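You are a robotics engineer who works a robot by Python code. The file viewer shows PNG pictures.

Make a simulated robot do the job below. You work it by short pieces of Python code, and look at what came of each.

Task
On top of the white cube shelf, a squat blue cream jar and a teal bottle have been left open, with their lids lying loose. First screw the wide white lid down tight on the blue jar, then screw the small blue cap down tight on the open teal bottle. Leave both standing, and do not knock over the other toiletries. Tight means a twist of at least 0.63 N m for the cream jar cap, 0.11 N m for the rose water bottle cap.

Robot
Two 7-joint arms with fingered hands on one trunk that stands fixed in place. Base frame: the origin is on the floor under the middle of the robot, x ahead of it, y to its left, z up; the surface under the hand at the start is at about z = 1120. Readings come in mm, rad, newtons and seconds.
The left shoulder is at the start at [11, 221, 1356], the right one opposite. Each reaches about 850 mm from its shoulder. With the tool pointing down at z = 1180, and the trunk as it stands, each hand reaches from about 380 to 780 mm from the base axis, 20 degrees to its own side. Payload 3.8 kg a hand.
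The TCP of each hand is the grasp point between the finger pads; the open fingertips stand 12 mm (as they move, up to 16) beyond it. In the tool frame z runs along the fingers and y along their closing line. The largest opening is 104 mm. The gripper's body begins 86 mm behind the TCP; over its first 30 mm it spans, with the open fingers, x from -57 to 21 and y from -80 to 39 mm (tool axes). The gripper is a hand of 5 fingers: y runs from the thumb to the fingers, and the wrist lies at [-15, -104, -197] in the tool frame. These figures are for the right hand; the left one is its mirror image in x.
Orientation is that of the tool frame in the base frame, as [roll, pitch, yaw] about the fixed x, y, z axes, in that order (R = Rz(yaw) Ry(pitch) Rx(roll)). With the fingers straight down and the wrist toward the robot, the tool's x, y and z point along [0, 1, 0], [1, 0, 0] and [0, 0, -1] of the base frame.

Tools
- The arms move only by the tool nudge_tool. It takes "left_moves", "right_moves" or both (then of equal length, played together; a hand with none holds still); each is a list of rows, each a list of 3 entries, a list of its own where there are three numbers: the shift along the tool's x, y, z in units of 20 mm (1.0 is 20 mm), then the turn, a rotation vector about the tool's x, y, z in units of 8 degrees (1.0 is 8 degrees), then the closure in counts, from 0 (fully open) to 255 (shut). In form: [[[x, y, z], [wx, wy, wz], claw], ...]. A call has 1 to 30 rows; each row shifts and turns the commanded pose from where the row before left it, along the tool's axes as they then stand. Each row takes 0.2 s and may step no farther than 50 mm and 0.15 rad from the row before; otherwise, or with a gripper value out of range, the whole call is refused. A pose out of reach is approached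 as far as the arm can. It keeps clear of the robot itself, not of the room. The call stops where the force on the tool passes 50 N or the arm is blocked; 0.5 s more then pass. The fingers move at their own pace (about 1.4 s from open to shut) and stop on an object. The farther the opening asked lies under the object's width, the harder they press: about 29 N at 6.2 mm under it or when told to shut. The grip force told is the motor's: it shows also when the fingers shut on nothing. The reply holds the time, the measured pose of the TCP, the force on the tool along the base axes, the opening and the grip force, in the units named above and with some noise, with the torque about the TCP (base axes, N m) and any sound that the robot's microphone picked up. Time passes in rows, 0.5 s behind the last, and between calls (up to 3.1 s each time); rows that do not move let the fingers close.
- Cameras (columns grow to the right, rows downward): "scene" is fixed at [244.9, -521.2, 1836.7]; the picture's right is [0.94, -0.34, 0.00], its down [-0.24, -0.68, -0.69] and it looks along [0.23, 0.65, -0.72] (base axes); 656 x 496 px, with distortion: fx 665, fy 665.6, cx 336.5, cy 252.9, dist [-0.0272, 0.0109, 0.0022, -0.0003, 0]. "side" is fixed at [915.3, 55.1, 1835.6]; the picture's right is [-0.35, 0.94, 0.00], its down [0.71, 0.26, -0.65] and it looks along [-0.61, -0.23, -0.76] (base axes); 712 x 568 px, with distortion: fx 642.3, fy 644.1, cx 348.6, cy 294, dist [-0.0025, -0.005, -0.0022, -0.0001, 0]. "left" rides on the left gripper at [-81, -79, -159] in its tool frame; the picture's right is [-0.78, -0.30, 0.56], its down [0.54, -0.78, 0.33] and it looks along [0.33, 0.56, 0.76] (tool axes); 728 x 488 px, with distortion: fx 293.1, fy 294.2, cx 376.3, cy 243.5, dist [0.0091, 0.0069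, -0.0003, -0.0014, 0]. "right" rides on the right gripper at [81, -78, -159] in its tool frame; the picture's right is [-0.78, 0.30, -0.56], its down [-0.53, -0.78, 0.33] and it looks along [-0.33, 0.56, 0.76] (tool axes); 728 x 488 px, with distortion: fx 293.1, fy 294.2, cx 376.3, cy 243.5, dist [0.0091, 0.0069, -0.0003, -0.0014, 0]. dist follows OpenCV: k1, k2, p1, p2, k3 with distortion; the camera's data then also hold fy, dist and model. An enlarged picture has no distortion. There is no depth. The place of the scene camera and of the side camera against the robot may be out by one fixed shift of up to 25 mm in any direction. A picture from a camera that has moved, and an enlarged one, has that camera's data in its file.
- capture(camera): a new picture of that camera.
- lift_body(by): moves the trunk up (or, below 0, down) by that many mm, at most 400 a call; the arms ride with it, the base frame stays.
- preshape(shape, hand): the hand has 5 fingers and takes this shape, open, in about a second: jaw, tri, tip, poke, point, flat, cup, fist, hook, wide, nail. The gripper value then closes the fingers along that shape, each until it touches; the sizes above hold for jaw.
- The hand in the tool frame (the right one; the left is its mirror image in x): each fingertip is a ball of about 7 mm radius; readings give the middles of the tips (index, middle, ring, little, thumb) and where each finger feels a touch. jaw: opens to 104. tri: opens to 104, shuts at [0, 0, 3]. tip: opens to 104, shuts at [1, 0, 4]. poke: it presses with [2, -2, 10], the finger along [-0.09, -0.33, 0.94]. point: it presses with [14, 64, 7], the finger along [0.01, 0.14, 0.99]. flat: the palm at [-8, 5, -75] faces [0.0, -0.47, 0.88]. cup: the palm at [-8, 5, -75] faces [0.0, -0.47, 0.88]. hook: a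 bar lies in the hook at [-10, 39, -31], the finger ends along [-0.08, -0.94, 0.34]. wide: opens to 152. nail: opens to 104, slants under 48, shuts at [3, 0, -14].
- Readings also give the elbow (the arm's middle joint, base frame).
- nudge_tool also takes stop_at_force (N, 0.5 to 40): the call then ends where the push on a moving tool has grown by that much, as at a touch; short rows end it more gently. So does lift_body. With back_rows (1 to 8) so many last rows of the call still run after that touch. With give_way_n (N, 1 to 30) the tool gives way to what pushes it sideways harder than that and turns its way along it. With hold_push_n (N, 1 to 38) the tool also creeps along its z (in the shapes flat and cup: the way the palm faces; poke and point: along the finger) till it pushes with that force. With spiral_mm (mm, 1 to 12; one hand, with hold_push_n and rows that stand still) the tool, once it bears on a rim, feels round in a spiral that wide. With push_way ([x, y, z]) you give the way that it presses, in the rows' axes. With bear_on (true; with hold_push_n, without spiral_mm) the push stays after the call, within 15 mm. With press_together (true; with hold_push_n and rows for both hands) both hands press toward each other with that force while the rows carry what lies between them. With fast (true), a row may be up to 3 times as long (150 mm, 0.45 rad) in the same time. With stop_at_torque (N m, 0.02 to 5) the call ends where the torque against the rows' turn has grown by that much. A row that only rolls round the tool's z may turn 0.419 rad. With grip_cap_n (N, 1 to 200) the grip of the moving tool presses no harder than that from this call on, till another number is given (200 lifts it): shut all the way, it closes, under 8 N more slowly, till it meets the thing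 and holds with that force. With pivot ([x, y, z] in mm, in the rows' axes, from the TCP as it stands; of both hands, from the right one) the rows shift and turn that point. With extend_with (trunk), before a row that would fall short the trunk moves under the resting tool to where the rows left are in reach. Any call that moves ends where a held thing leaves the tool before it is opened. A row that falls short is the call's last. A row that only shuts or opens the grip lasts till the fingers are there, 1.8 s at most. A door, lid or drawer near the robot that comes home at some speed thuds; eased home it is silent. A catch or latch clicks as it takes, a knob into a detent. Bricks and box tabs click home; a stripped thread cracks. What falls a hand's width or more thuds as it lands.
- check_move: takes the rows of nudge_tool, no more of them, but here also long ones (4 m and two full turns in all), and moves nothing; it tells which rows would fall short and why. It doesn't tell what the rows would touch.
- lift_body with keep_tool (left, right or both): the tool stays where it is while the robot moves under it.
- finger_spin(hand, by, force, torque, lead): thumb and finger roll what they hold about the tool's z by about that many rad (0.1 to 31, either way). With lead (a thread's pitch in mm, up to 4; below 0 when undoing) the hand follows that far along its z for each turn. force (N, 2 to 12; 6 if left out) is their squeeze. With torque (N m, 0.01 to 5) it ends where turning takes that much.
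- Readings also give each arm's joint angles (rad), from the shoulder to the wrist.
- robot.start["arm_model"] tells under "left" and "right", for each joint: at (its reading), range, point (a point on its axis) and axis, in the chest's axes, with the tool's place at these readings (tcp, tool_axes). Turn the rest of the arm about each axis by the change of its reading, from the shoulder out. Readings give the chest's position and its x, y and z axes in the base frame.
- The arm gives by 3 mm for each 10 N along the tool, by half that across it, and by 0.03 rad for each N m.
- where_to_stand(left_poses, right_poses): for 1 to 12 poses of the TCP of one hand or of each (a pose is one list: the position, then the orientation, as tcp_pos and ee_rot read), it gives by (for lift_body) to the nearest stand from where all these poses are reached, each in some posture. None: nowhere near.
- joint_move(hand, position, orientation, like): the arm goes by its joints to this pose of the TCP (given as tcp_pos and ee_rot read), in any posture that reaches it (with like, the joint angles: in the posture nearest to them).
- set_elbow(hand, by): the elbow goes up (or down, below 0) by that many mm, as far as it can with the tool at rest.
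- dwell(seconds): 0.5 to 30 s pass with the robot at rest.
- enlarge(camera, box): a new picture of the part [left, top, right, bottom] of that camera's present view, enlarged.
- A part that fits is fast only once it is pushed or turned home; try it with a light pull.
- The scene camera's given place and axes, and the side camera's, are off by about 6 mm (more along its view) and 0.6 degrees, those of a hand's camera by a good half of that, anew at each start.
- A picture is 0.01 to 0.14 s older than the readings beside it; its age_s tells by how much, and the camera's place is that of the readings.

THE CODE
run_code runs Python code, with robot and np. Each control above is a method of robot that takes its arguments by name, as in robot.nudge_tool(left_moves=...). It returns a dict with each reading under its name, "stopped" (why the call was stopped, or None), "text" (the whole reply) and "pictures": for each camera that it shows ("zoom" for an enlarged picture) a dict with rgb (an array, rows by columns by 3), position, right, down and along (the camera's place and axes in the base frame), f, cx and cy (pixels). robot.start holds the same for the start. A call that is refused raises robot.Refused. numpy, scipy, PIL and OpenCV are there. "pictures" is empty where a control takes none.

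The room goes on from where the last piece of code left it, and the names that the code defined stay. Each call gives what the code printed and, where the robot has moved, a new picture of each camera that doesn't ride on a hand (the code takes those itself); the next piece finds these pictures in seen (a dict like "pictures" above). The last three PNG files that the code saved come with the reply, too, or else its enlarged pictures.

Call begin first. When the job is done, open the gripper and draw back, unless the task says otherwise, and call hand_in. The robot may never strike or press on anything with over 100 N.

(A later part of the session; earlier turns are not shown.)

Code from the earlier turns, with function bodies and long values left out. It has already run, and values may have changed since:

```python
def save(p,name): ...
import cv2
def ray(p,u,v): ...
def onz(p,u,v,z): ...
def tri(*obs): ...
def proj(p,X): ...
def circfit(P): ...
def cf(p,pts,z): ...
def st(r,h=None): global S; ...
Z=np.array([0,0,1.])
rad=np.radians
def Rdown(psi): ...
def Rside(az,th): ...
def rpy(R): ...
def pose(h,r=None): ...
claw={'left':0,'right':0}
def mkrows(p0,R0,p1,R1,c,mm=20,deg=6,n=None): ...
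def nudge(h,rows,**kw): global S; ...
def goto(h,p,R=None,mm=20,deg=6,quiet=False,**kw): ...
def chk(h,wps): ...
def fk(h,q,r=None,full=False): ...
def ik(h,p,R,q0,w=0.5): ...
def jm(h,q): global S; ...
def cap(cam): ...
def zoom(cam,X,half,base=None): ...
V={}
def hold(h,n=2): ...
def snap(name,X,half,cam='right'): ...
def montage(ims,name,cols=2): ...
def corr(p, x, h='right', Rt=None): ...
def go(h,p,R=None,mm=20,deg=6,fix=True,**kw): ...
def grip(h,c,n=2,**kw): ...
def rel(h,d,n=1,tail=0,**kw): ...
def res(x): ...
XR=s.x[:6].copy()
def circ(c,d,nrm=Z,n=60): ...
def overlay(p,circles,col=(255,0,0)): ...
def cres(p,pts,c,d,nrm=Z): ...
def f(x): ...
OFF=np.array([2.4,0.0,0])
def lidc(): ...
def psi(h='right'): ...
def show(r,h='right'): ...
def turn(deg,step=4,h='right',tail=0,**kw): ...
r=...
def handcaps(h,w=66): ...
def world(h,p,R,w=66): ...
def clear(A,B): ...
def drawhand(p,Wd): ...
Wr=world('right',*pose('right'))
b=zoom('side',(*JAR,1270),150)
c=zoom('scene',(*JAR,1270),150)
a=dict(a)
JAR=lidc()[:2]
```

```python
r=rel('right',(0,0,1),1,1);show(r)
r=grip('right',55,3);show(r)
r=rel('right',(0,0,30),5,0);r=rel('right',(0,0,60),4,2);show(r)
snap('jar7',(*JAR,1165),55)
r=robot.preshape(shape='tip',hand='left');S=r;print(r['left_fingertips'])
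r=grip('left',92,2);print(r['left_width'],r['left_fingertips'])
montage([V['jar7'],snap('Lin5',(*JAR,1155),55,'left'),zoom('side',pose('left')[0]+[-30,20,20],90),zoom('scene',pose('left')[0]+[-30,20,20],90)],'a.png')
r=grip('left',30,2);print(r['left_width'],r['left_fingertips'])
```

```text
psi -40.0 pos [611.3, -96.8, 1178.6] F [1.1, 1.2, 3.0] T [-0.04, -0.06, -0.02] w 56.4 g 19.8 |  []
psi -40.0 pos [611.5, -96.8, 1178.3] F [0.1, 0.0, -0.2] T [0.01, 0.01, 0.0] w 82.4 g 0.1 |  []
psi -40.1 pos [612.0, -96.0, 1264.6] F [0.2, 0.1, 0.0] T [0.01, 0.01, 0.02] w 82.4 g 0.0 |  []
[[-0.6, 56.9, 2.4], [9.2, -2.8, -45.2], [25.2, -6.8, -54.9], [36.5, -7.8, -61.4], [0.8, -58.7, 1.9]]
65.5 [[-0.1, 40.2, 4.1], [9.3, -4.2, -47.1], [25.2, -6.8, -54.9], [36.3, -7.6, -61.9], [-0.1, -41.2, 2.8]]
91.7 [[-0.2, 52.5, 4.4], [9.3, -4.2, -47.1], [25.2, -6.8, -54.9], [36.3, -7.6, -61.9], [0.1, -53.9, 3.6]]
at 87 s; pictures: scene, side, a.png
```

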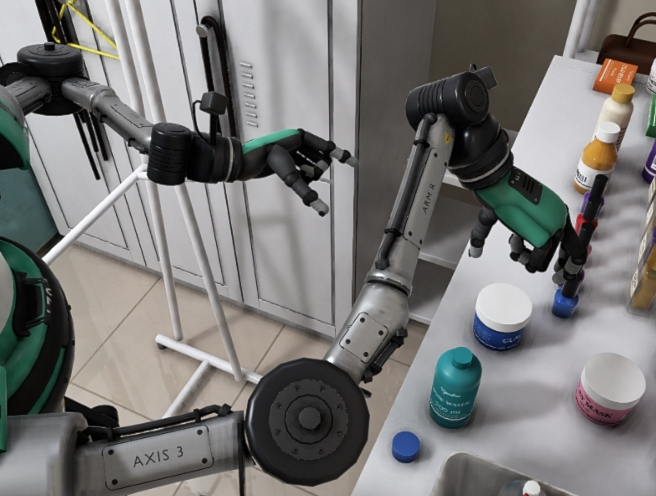

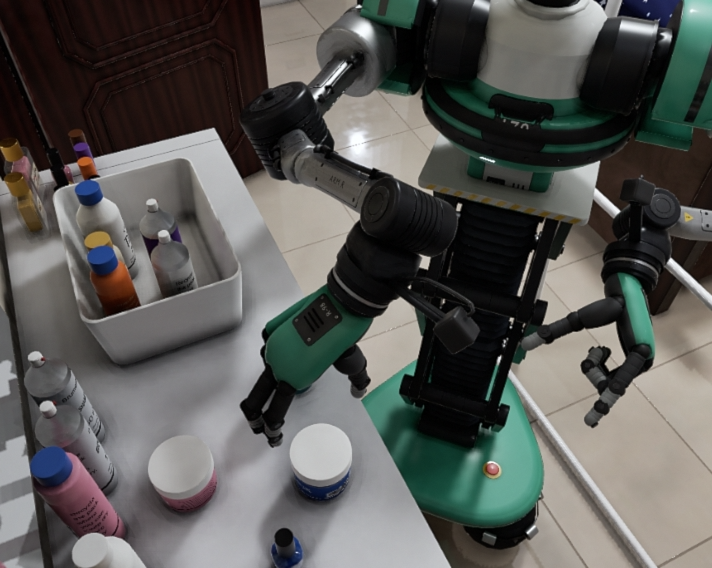

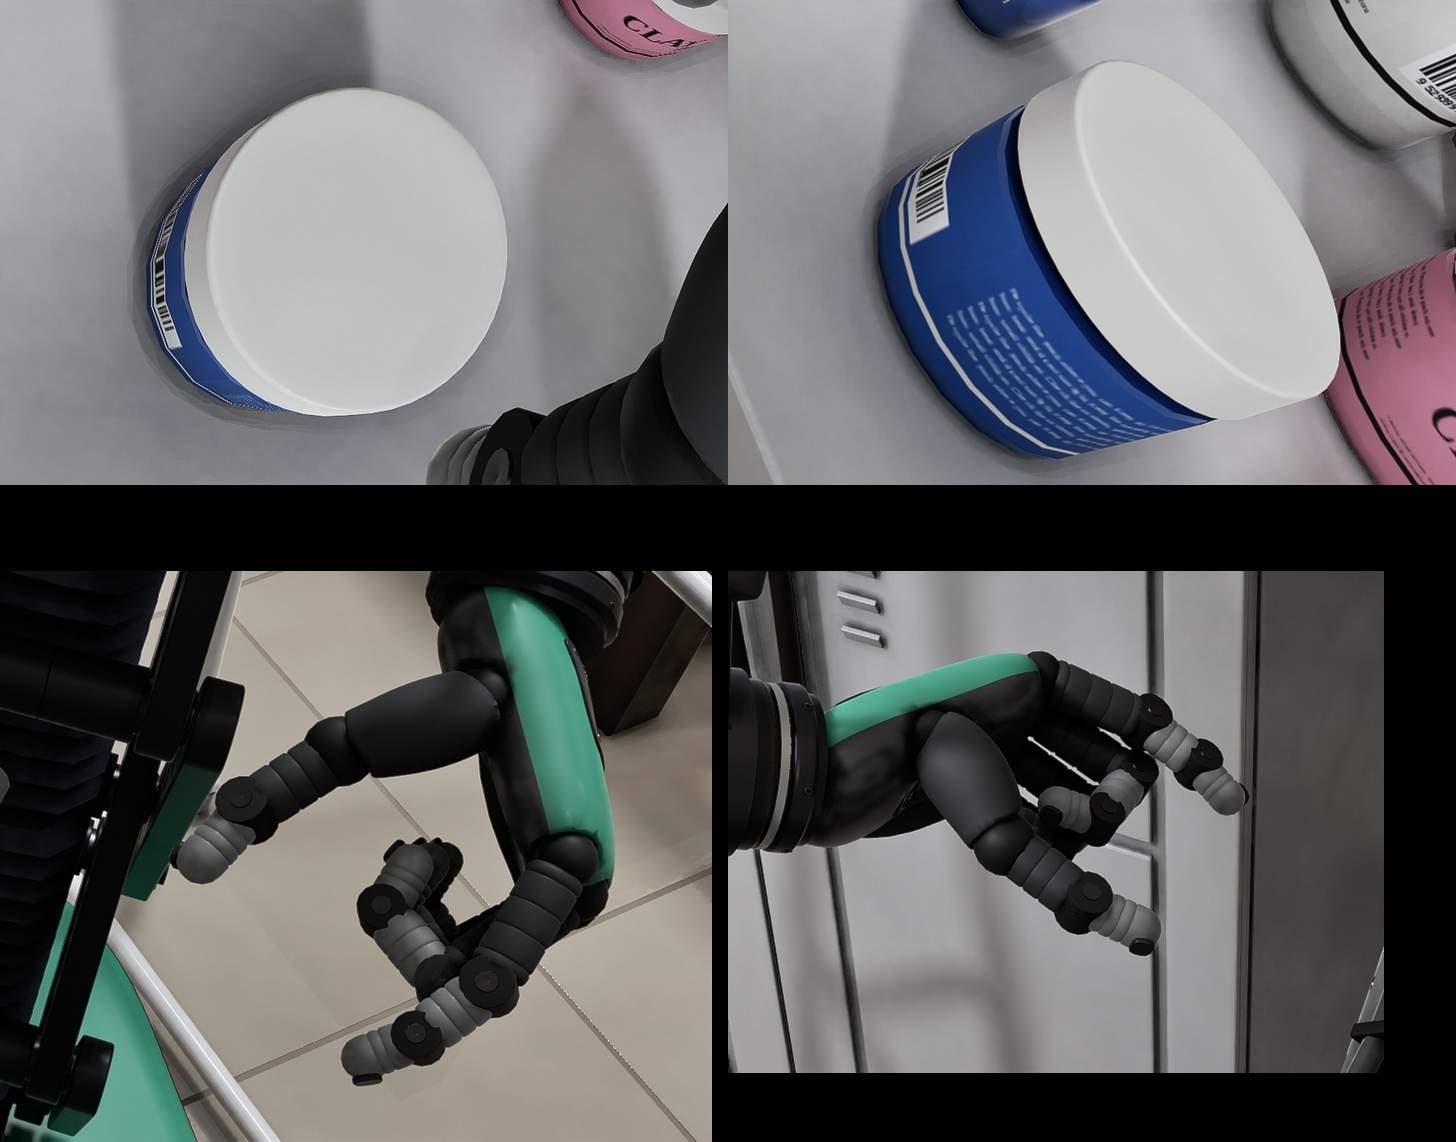

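```python
pts=[(360,87),(430,105),(485,160),(507,240),(490,320),(440,380),(355,409),(280,392),(225,335),(209,250),(228,165),(285,108)]
print(cf(corr(V['jar7'],XR),pts,1177.5))
JAR=cf(corr(V['jar7'],XR),pts,1177.5)[0]
AZ=-32;TH=25;dv=np.array([np.cos(rad(AZ)),np.sin(rad(AZ)),0]);RL=Rside(AZ,TH)
J3=np.r_[JAR,0]
chk('left',[(J3-130*dv+1180*Z,RL),(J3-12*dv+1165*Z,RL),(J3-9*dv+1148*Z,RL)])
for b in (130,80,40,12):print(b,clear(world('right',*pose('right'),82),world('left',J3-b*dv+1170*Z,RL,92)))
go('left',J3-130*dv+1180*Z,RL,mm=15,fix=False)
go('left',J3-60*dv+1168*Z,RL,mm=10,fix=False,stop_at_force=4)
print(S['left_joint angles'],S['left_elbow'])
montage([snap('La',(*JAR,1150),80,'left'),snap('Ra',(*JAR,1150),90),zoom('side',(*JAR,1160),90),zoom('scene',(*JAR,1160),90)],'a.png')
```

```text
(array([612.823, -92.639]), np.float64(67.36027108009188), np.float64(0.45180652454436204))
every row is in reach
left fingertips at the last pose, as now bent (base frame): [[636.0, -44.0, 1146.0], [563.0, -66.0, 1159.0], [550.0, -61.0, 1148.0], [540.0, -56.0, 1141.0], [578.0, -135.0, 1146.0]]
130 (110, 'thu', 'ind')
80 (87, 'thu', 'ind')
40 (61, 'thu', 'ind')
12 (42, 'thu', 'ind')
left pos [502.2, -22.5, 1179.3] rot [3.129, 1.133, 2.568] F [1.0, 0.0, 0.1] T [0.01, -0.01, 0.04] w 91.7 g 0.0
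left pos [562.0, -62.1, 1167.5] rot [-3.14, 1.134, 2.588] F [0.0, 0.3, -0.6] T [0.0, 0.0, 0.03] w 91.7 g 0.0
[0.923, 0.216, -1.262, 1.71, -0.26, -1.541, 2.644] [244.2, 253.9, 1188.2]
at 94 s; pictures: scene, side, a.png
```

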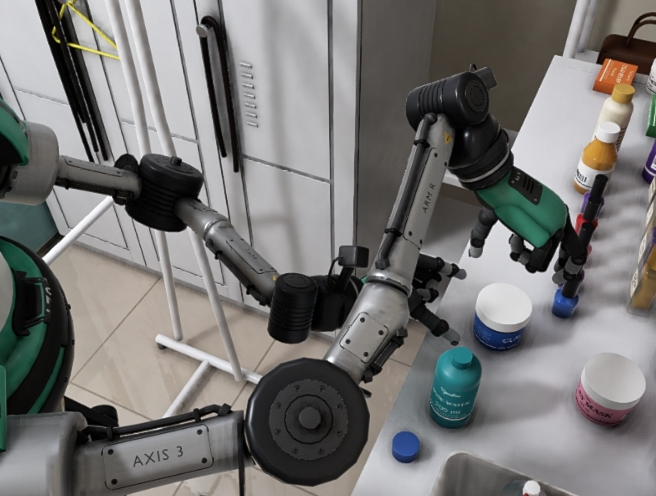

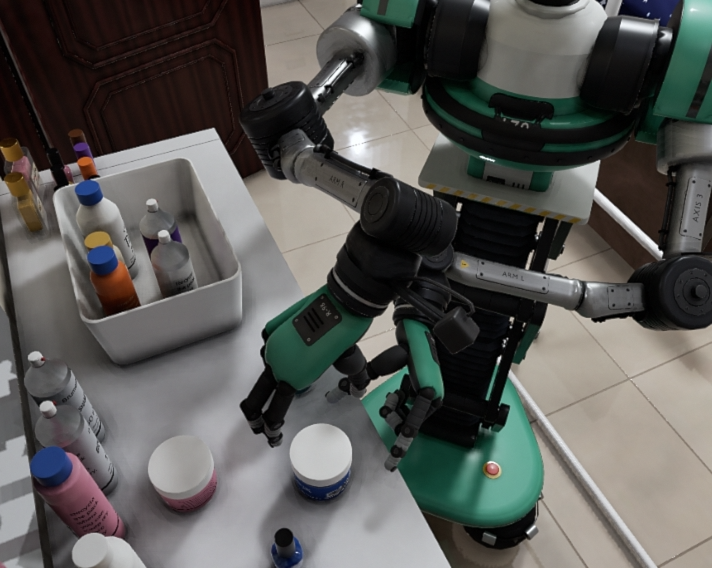

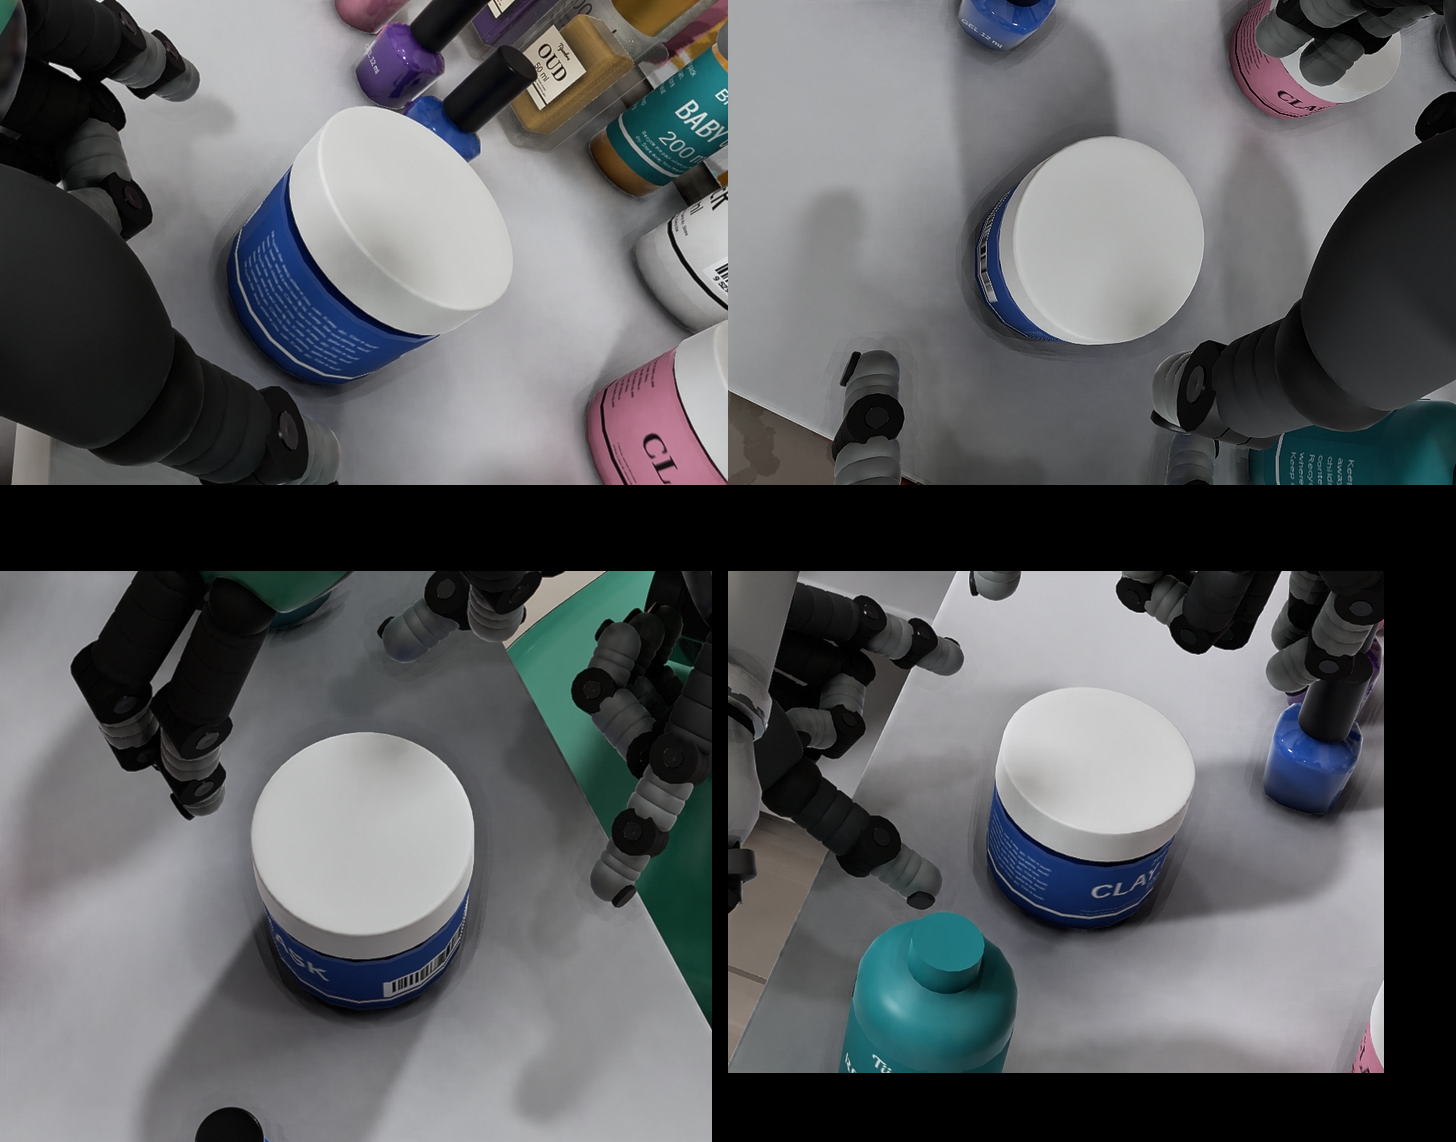

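```python
go('left',J3-22*dv+1164*Z,RL,mm=6,fix=False,stop_at_force=3)
r=rel('left',(0,0,-22),22,stop_at_force=2.5);st(r,'left');print(r.get('left_touch'))
montage([snap('La',(*JAR,1150),80,'left'),snap('Ra',(*JAR,1150),90),zoom('side',(*JAR,1160),90),zoom('scene',(*JAR,1160),90)],'a.png')
```

```text
left pos [593.1, -79.8, 1165.5] rot [-3.14, 1.134, 2.588] F [-0.1, -0.2, 0.4] T [-0.02, 0.01, -0.01] w 91.7 g 0.0
left pos [592.3, -79.1, 1147.9] rot [-3.137, 1.133, 2.591] F [-0.3, -0.1, 0.7] T [0.05, -0.01, 0.02] w 91.7 g 0.0
STOPPED stopped in row 18 (left hand): the force on the tool changed by as much as was asked; the commanded pose now lies on the row's line, as far along as the tool got
None
at 101 s; pictures: scene, side, a.png
```

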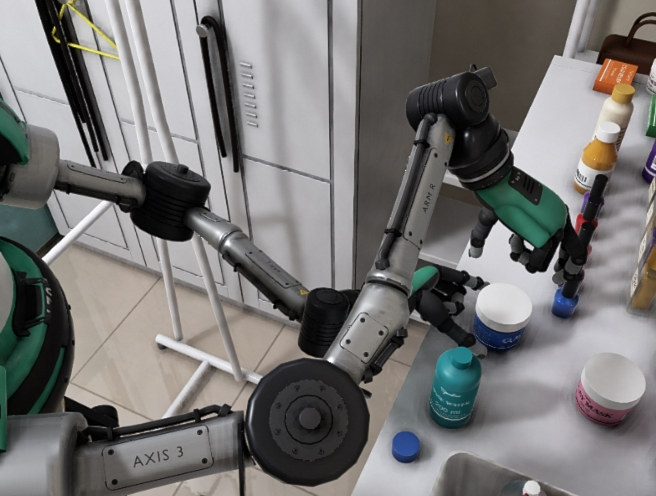

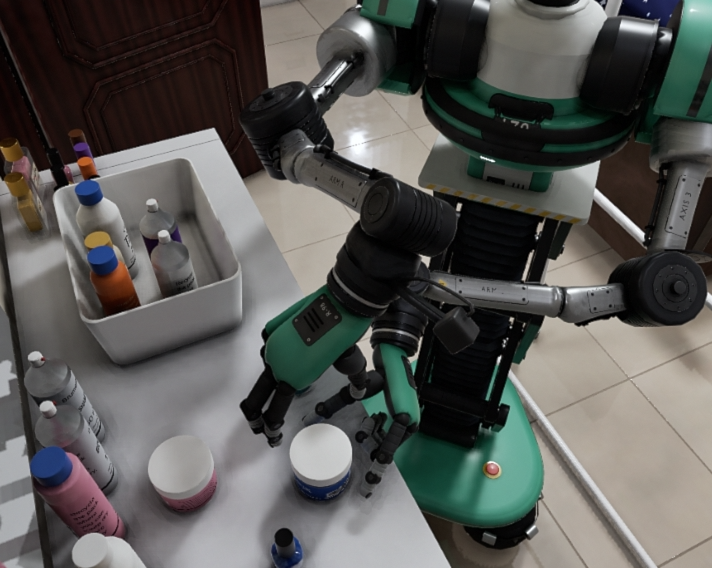

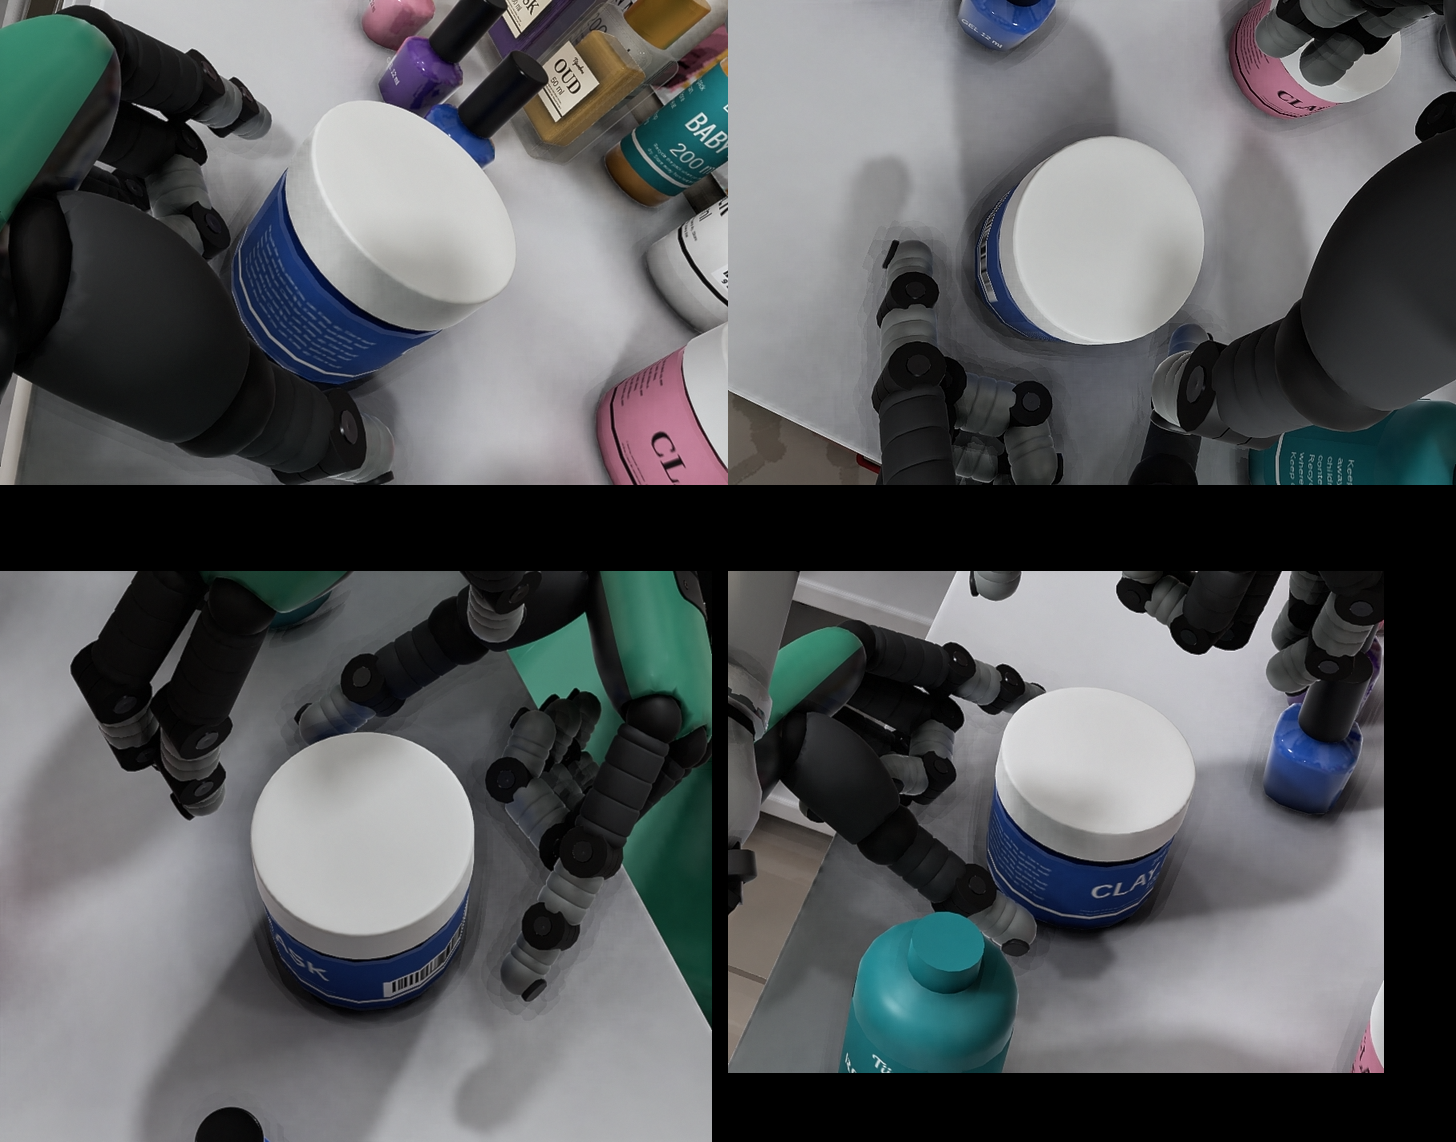

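```python
r=rel('left',(0,0,2.5),1,2);st(r,'left')
p,_=pose('left');r=rel('left',J3-10*dv+1149.7*Z-p,6,3);st(r,'left')
p,_=pose('left');print('along',(p-J3)@dv,'across',(p-J3)@np.cross(Z,dv))
montage([snap('La',(*JAR,1150),60,'left'),snap('Ra',(*(JAR-15*dv[:2]),1150),65),zoom('side',(*JAR,1160),65),zoom('scene',(*JAR,1160),65)],'a.png')
```

```text
left pos [593.2, -80.5, 1151.4] rot [-3.138, 1.136, 2.589] F [0.1, -0.1, -0.8] T [0.01, -0.01, 0.0] w 91.7 g 0.0
left pos [605.0, -88.3, 1151.3] rot [-3.138, 1.136, 2.589] F [-0.7, -0.1, 0.4] T [-0.01, 0.0, -0.01] w 91.7 g 0.1
along -8.933512924700667 across -0.4655236862007034
at 103 s; pictures: scene, side, a.png
```

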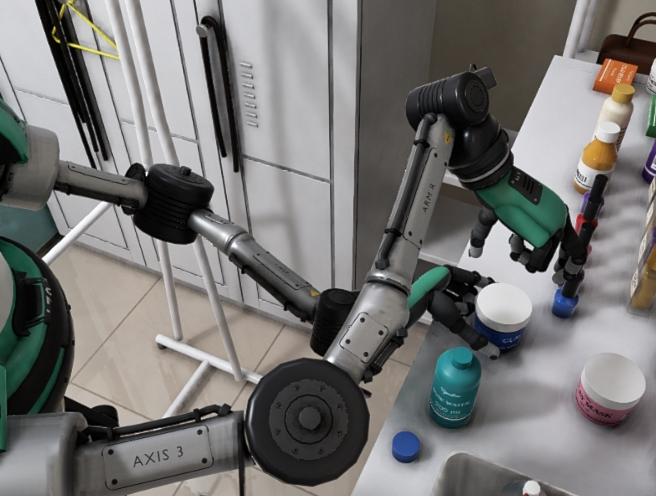

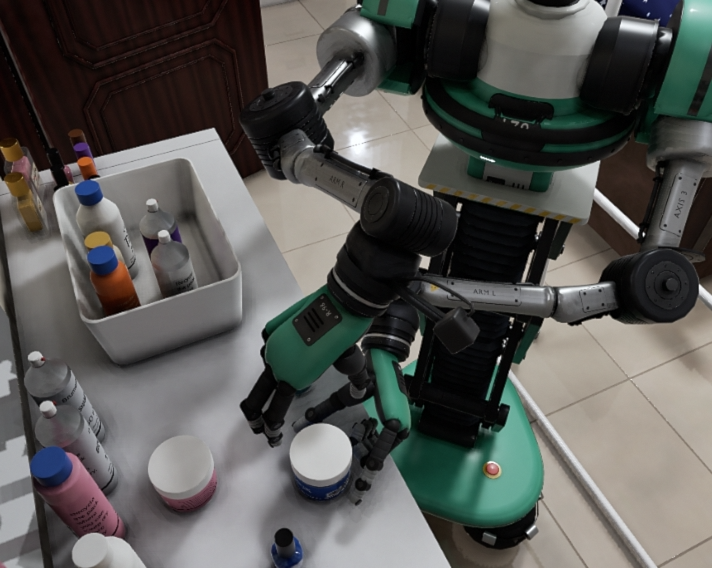

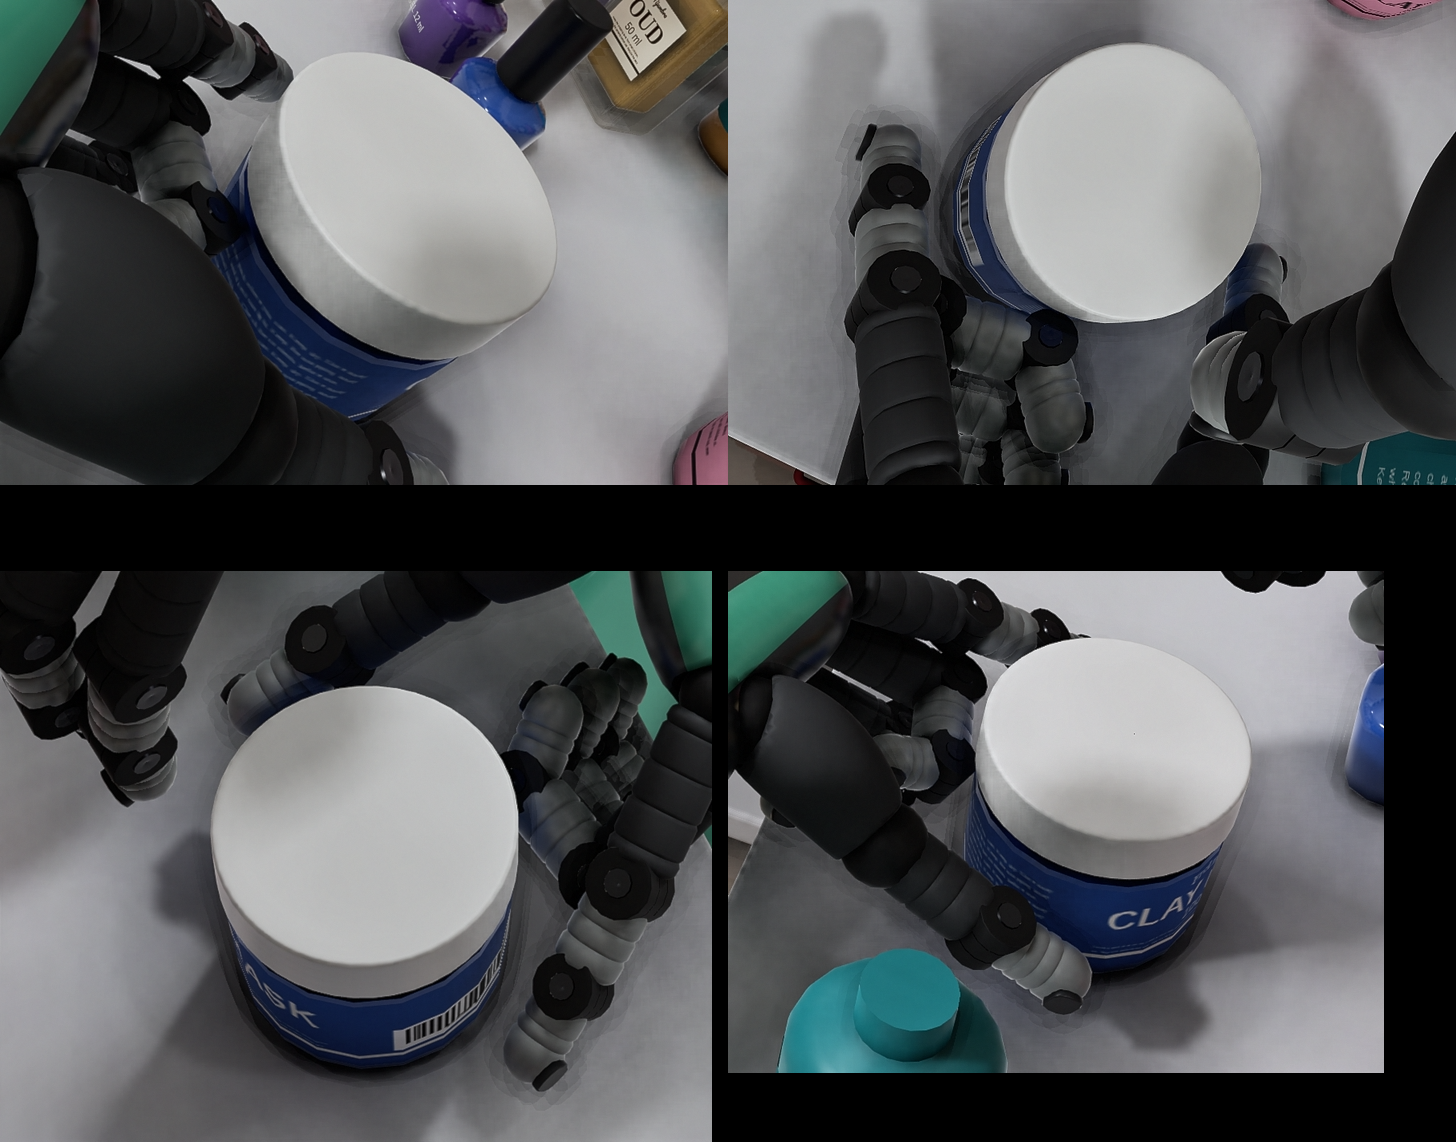

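```python
r=rel('left',-1.0*dv-1.5*Z,2,2);st(r,'left')
r=grip('left',70,2);st(r,'left')
r=grip('left',255,3,grip_cap_n=7);st(r,'left');print(r['left_fingertips'],r.get('left_touch'))
r=grip('left',255,4,grip_cap_n=20);st(r,'left');print(r['left_fingertips'],r.get('left_touch'))
montage([snap('La',(*JAR,1150),60,'left'),snap('Ra',(*(JAR-15*dv[:2]),1150),65),zoom('side',(*JAR,1160),65),zoom('scene',(*JAR,1160),65)],'a.png')
```

```text
left pos [605.7, -86.2, 1149.3] rot [-3.138, 1.134, 2.589] F [0.5, 0.8, 0.6] T [0.05, 0.03, -0.03] w 91.7 g 0.1
left pos [605.5, -86.4, 1149.3] rot [-3.138, 1.134, 2.589] F [-0.3, 0.5, 1.0] T [0.0, 0.05, -0.01] w 71.8 g 0.0
left pos [605.7, -86.2, 1149.1] rot [-3.138, 1.134, 2.589] F [0.2, -0.2, 1.2] T [0.09, -0.01, -0.01] w 56.1 g 7.1
[[0.1, 34.8, 4.4], [9.1, -4.2, -53.2], [25.5, -7.2, -61.6], [35.8, -7.7, -66.8], [0.2, -37.6, 3.3]] [[-0.9, 30.3, 4.8], None, None, None, [-0.2, -31.6, 3.9]]
left pos [605.5, -86.6, 1149.4] rot [-3.138, 1.135, 2.588] F [-0.3, -0.4, 0.2] T [0.06, -0.04, -0.04] w 52.3 g 19.9
[[0.6, 33.8, 3.8], [9.9, -2.0, -57.3], [24.4, -4.8, -64.6], [36.6, -5.2, -69.9], [-0.5, -36.0, 3.8]] [[-0.2, 31.0, 5.0], None, None, None, [-0.4, -30.1, 3.4]]
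at 109 s; pictures: scene, side, a.png
```

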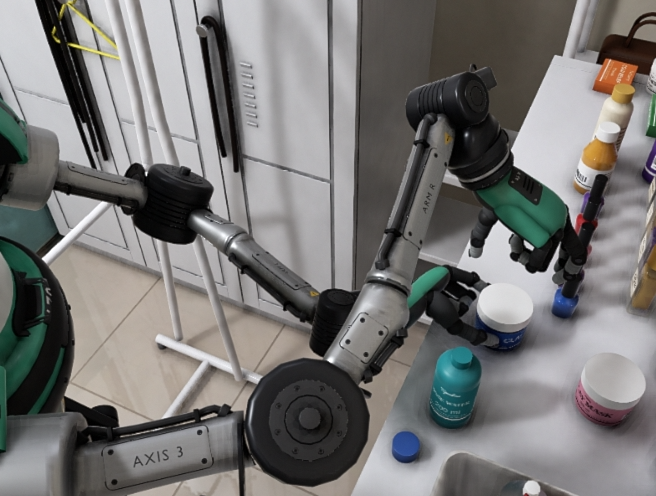

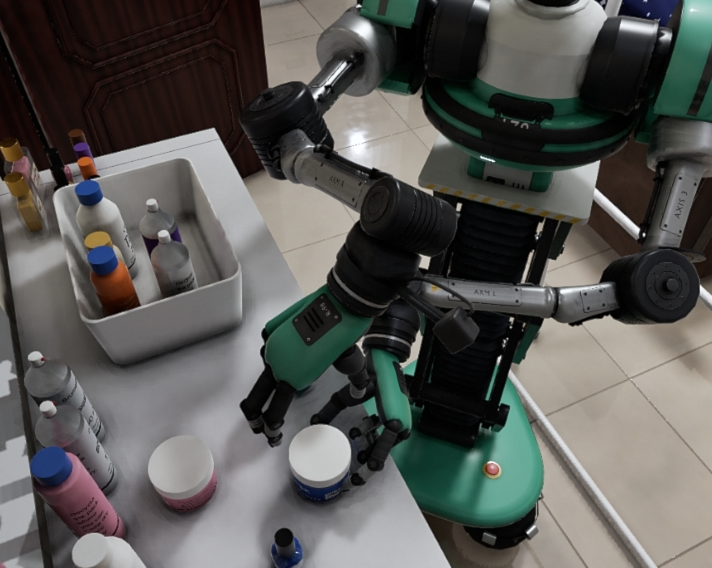

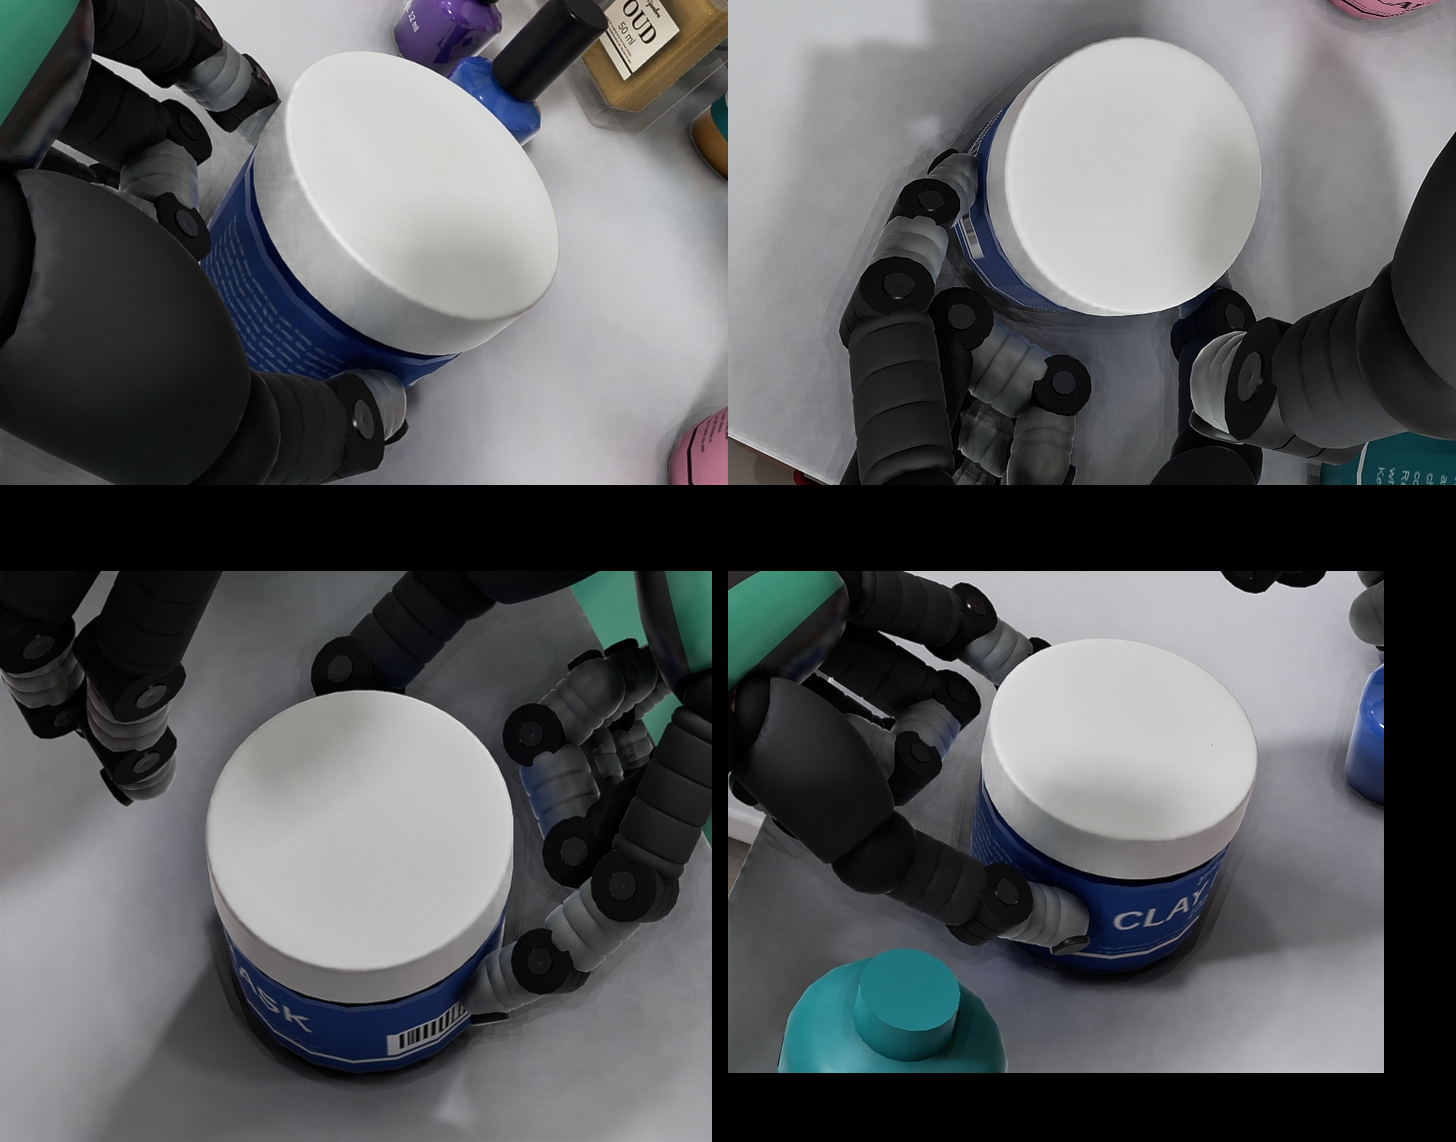

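```python
r=grip('left',70,3);st(r,'left');print(r['left_fingertips'])
if r['left_fingertips'][1][2]<-53:
    r=rel('left',6.5*dv-0.8*np.cross(Z,dv),4,2);st(r,'left')
else:
    r=rel('left',3*dv-0.8*np.cross(Z,dv),3,2);st(r,'left')
r=grip('left',255,3,grip_cap_n=7);st(r,'left');print(r['left_fingertips'],r.get('left_touch'))
r=grip('left',255,4,grip_cap_n=22);st(r,'left');print(r['left_fingertips'],r.get('left_touch'))
montage([snap('La',(*JAR,1150),60,'left'),snap('Ra',(*(JAR-15*dv[:2]),1150),65),zoom('side',(*JAR,1160),65),zoom('scene',(*JAR,1160),65)],'a.png')
```

```text
left pos [605.5, -86.5, 1149.4] rot [-3.137, 1.132, 2.59] F [-0.6, -0.6, 0.8] T [0.03, 0.04, -0.01] w 75.3 g 0.1
[[0.0, 45.2, 3.7], [9.3, -2.7, -47.2], [25.8, -7.2, -55.7], [36.1, -9.4, -59.8], [-0.1, -45.5, 2.7]]
left pos [606.3, -88.8, 1150.1] rot [-3.137, 1.134, 2.59] F [-0.4, 1.0, 0.8] T [0.02, 0.04, -0.03] w 75.3 g 0.1
left pos [606.0, -88.4, 1149.9] rot [-3.137, 1.132, 2.59] F [0.7, -0.5, 0.1] T [0.05, 0.0, -0.01] w 56.7 g 6.8
[[0.7, 35.6, 4.0], [9.2, -2.7, -59.2], [24.5, -5.3, -64.1], [37.3, -5.6, -70.4], [0.0, -37.5, 3.5]] [[0.0, 30.7, 3.9], None, None, None, [-1.4, -33.3, 3.3]]
left pos [606.0, -88.4, 1150.0] rot [-3.137, 1.132, 2.59] F [-0.2, 0.4, -0.5] T [-0.01, 0.0, 0.02] w 52.6 g 22.3
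[[-0.5, 33.9, 4.0], [9.2, -2.7, -59.2], [26.0, -4.2, -64.4], [36.9, -5.1, -70.0], [0.0, -35.8, 3.3]] [[-1.5, 30.8, 3.4], None, None, None, [-1.1, -31.8, 4.0]]
at 115 s; pictures: scene, side, a.png
```

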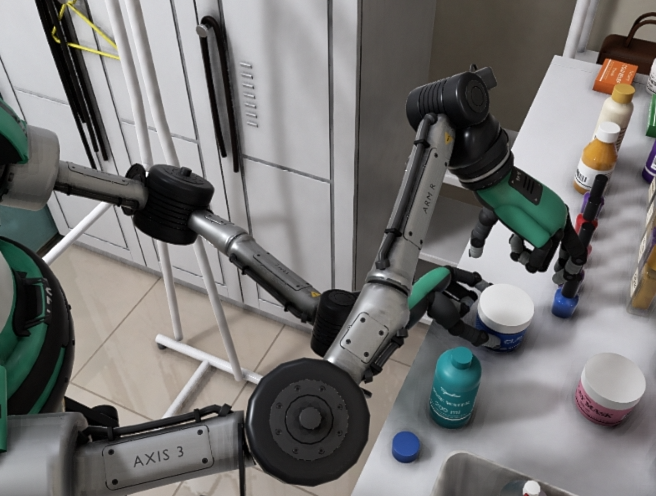

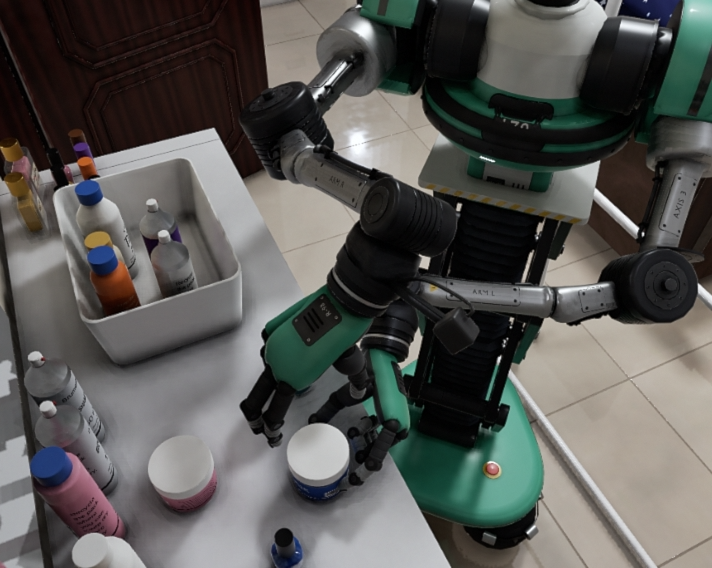

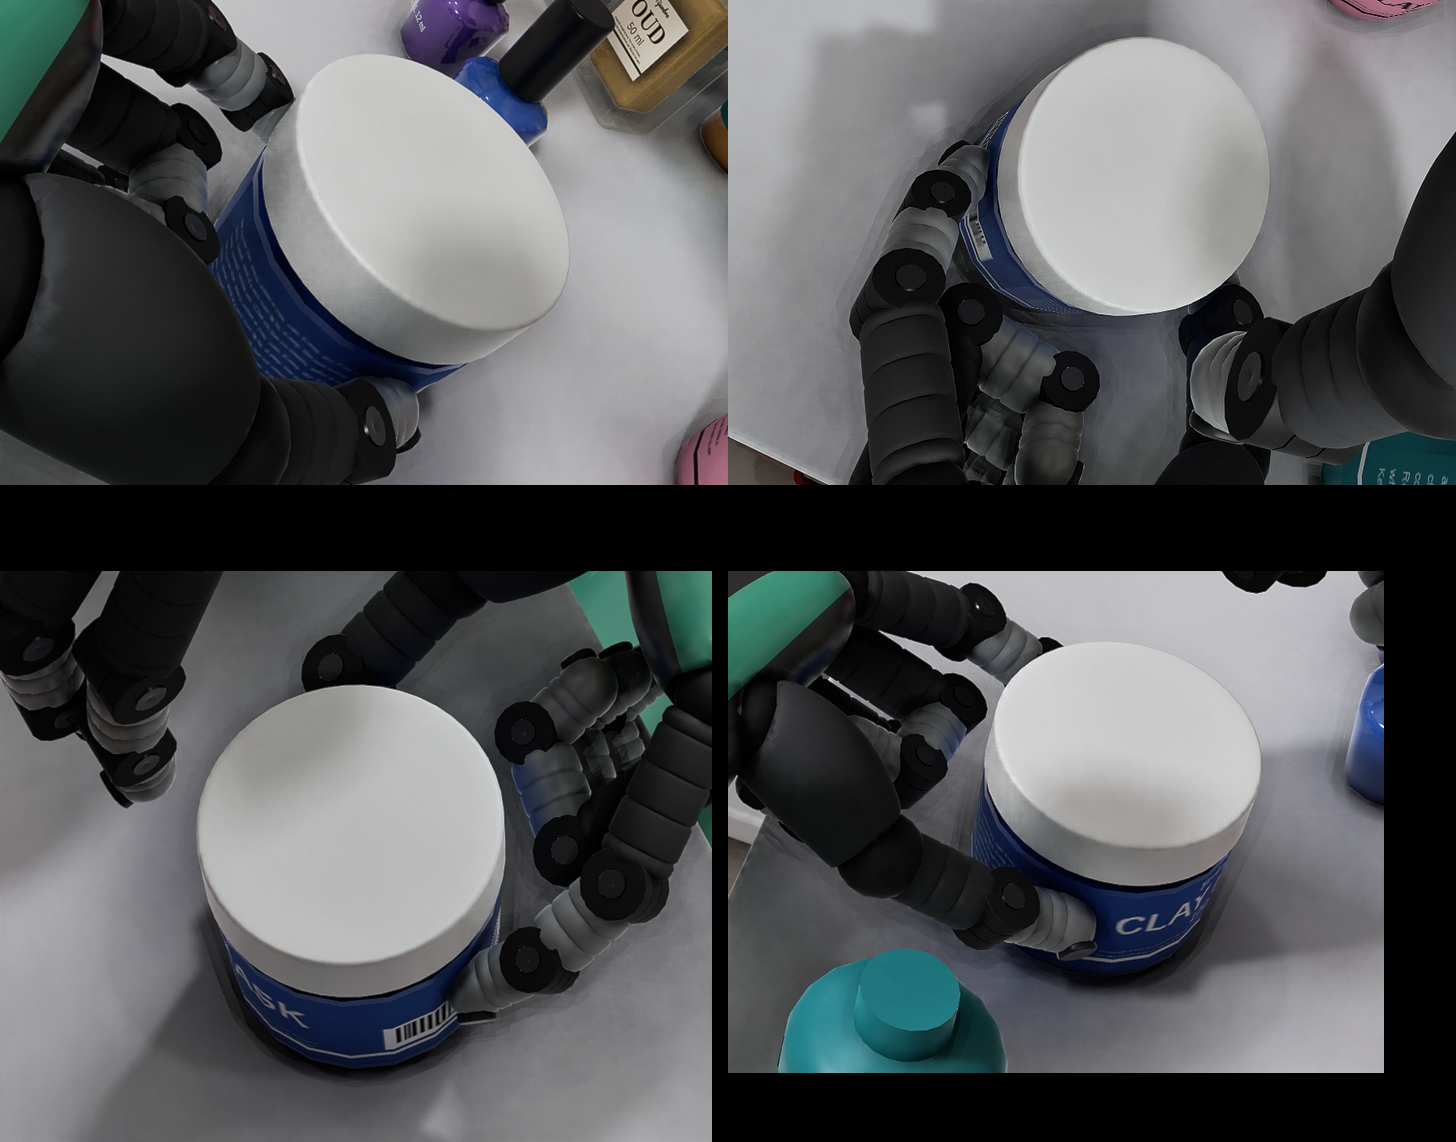

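```python
pts=[(415,37),(480,58),(525,110),(541,175),(525,245),(475,298),(405,315),(340,292),(298,235),(290,170),(310,100),(355,54)]
c,dd,e=cf(corr(V['Ra'],XR),pts,1177.5);print(c,dd,e)
JAR=c;J3=np.r_[JAR,0]
p,_=pose('left');print('along',(p-J3)@dv,'across',(p-J3)@np.cross(Z,dv))
Wl=world('left',*pose('left'),w=60)
# index of the pinch lies nearer x=0
k=Wl[2]==0;wgt=np.clip(1-np.arange(k.sum())/18,0,1);Wl[0][k]+=pose('left')[1][:,0]*9*wgt[:,None]
print([(ps,*clear(world('right',np.r_[JAR,1176],Rdown(ps),78),Wl)) for ps in range(60,-91,-10)])
chk('right',[(np.r_[JAR,1200],Rdown(-20)),(np.r_[JAR,1178],Rdown(-20)),(np.r_[JAR,1178],Rdown(0)),(np.r_[JAR,1178],Rdown(20)),(np.r_[JAR,1178],Rdown(40)),(np.r_[JAR,1176],Rdown(-40)),(np.r_[JAR,1176],Rdown(-55))])
```

```text
[613.119 -95.349] 67.70650682694642 0.3320217664547874
along -9.719274090160788 across 2.1204049951971338
[(60, 2, 'ind', 'ind'), (50, 7, 'ind', 'ind'), (40, 4, 'thu', 'thu'), (30, 0, 'thu', 'thu'), (20, -2, 'thu', 'thu'), (10, -2, 'thu', 'thu'), (0, 2, 'thu', 'thu'), (-10, 7, 'thu', 'thu'), (-20, 15, 'thu', 'thu'), (-30, 16, 'thu', 'ind'), (-40, 14, 'thu', 'ind'), (-50, 8, 'thu', 'ind'), (-60, 5, 'thu', 'ind'), (-70, 3, 'thu', 'ind'), (-80, 1, 'thu', 'ind'), (-90, -1, 'thu', 'ind')]
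every row is in reach
right fingertips at the last pose, as now bent (base frame): [[646.0, -130.0, 1172.0], [634.0, -140.0, 1172.0], [588.0, -105.0, 1232.0], [578.0, -109.0, 1238.0], [585.0, -56.0, 1173.0]]
at 115 s; pictures: scene, side
```

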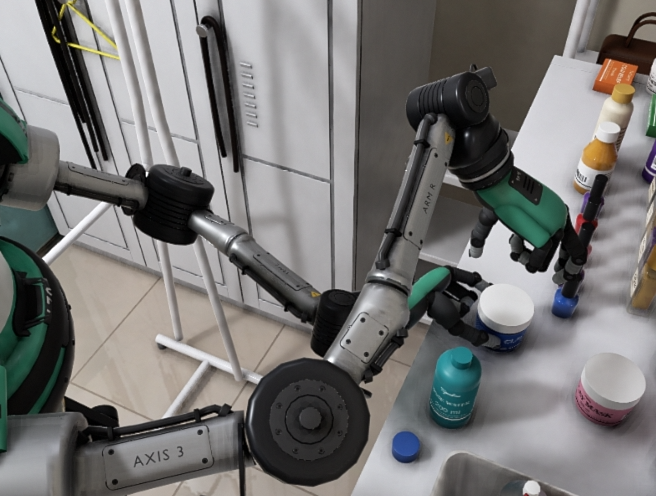

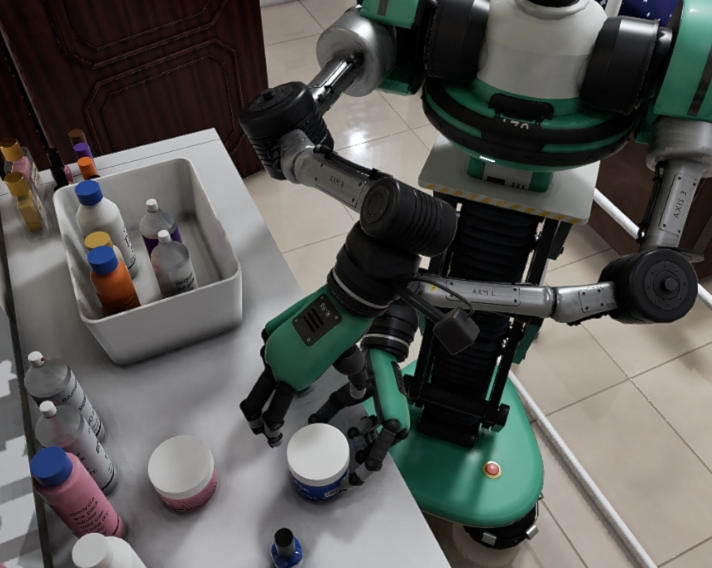

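```python
def armcaps(h,q):
    P,R,pts=fk(h,q,full=True);e,w=pts[3],pts[5]
    t=np.linspace(0,1,16);X=e[None]*(1-t[:,None])+w[None]*t[:,None];rr=np.interp(t,[0,.15,.3,.5,1],[60,55,42,34,34])
    return X,rr,np.zeros(len(t),int),['forearm']
r=robot.set_elbow(hand='right',by=70);st(r,'right');print(r['right_elbow'],r['right_joint angles'])
q=np.array(S['right_joint angles'])
for ps in (-40,-25,-5,-55):
    q1,e=ik('right',np.r_[JAR,1176],Rdown(ps),q);A=armcaps('right',q1);print(ps,A[0][0].round(),clear(A,Wl),clear(A,armcaps('left',S['left_joint angles'])))
```

```text
right pos [611.9, -97.1, 1264.5] rot [-3.14, -0.001, 0.871] F [-0.3, -0.1, -0.3] T [0.02, 0.02, -0.01] w 82.4 g 0.0
[293.0, -272.7, 1423.2] [1.784, 0.283, -1.595, 1.161, 1.094, -1.667, 1.515]
-40 [ 298. -280. 1381.] (18, 'for', 'cam') (102, 'for', 'for')
-25 [ 291. -309. 1381.] (19, 'for', 'cam') (106, 'for', 'for')
-5 [ 280. -339. 1376.] (25, 'for', 'cam') (114, 'for', 'for')
-55 [ 303. -246. 1379.] (18, 'for', 'cam') (99, 'for', 'for')
at 116 s; pictures: scene, side
```

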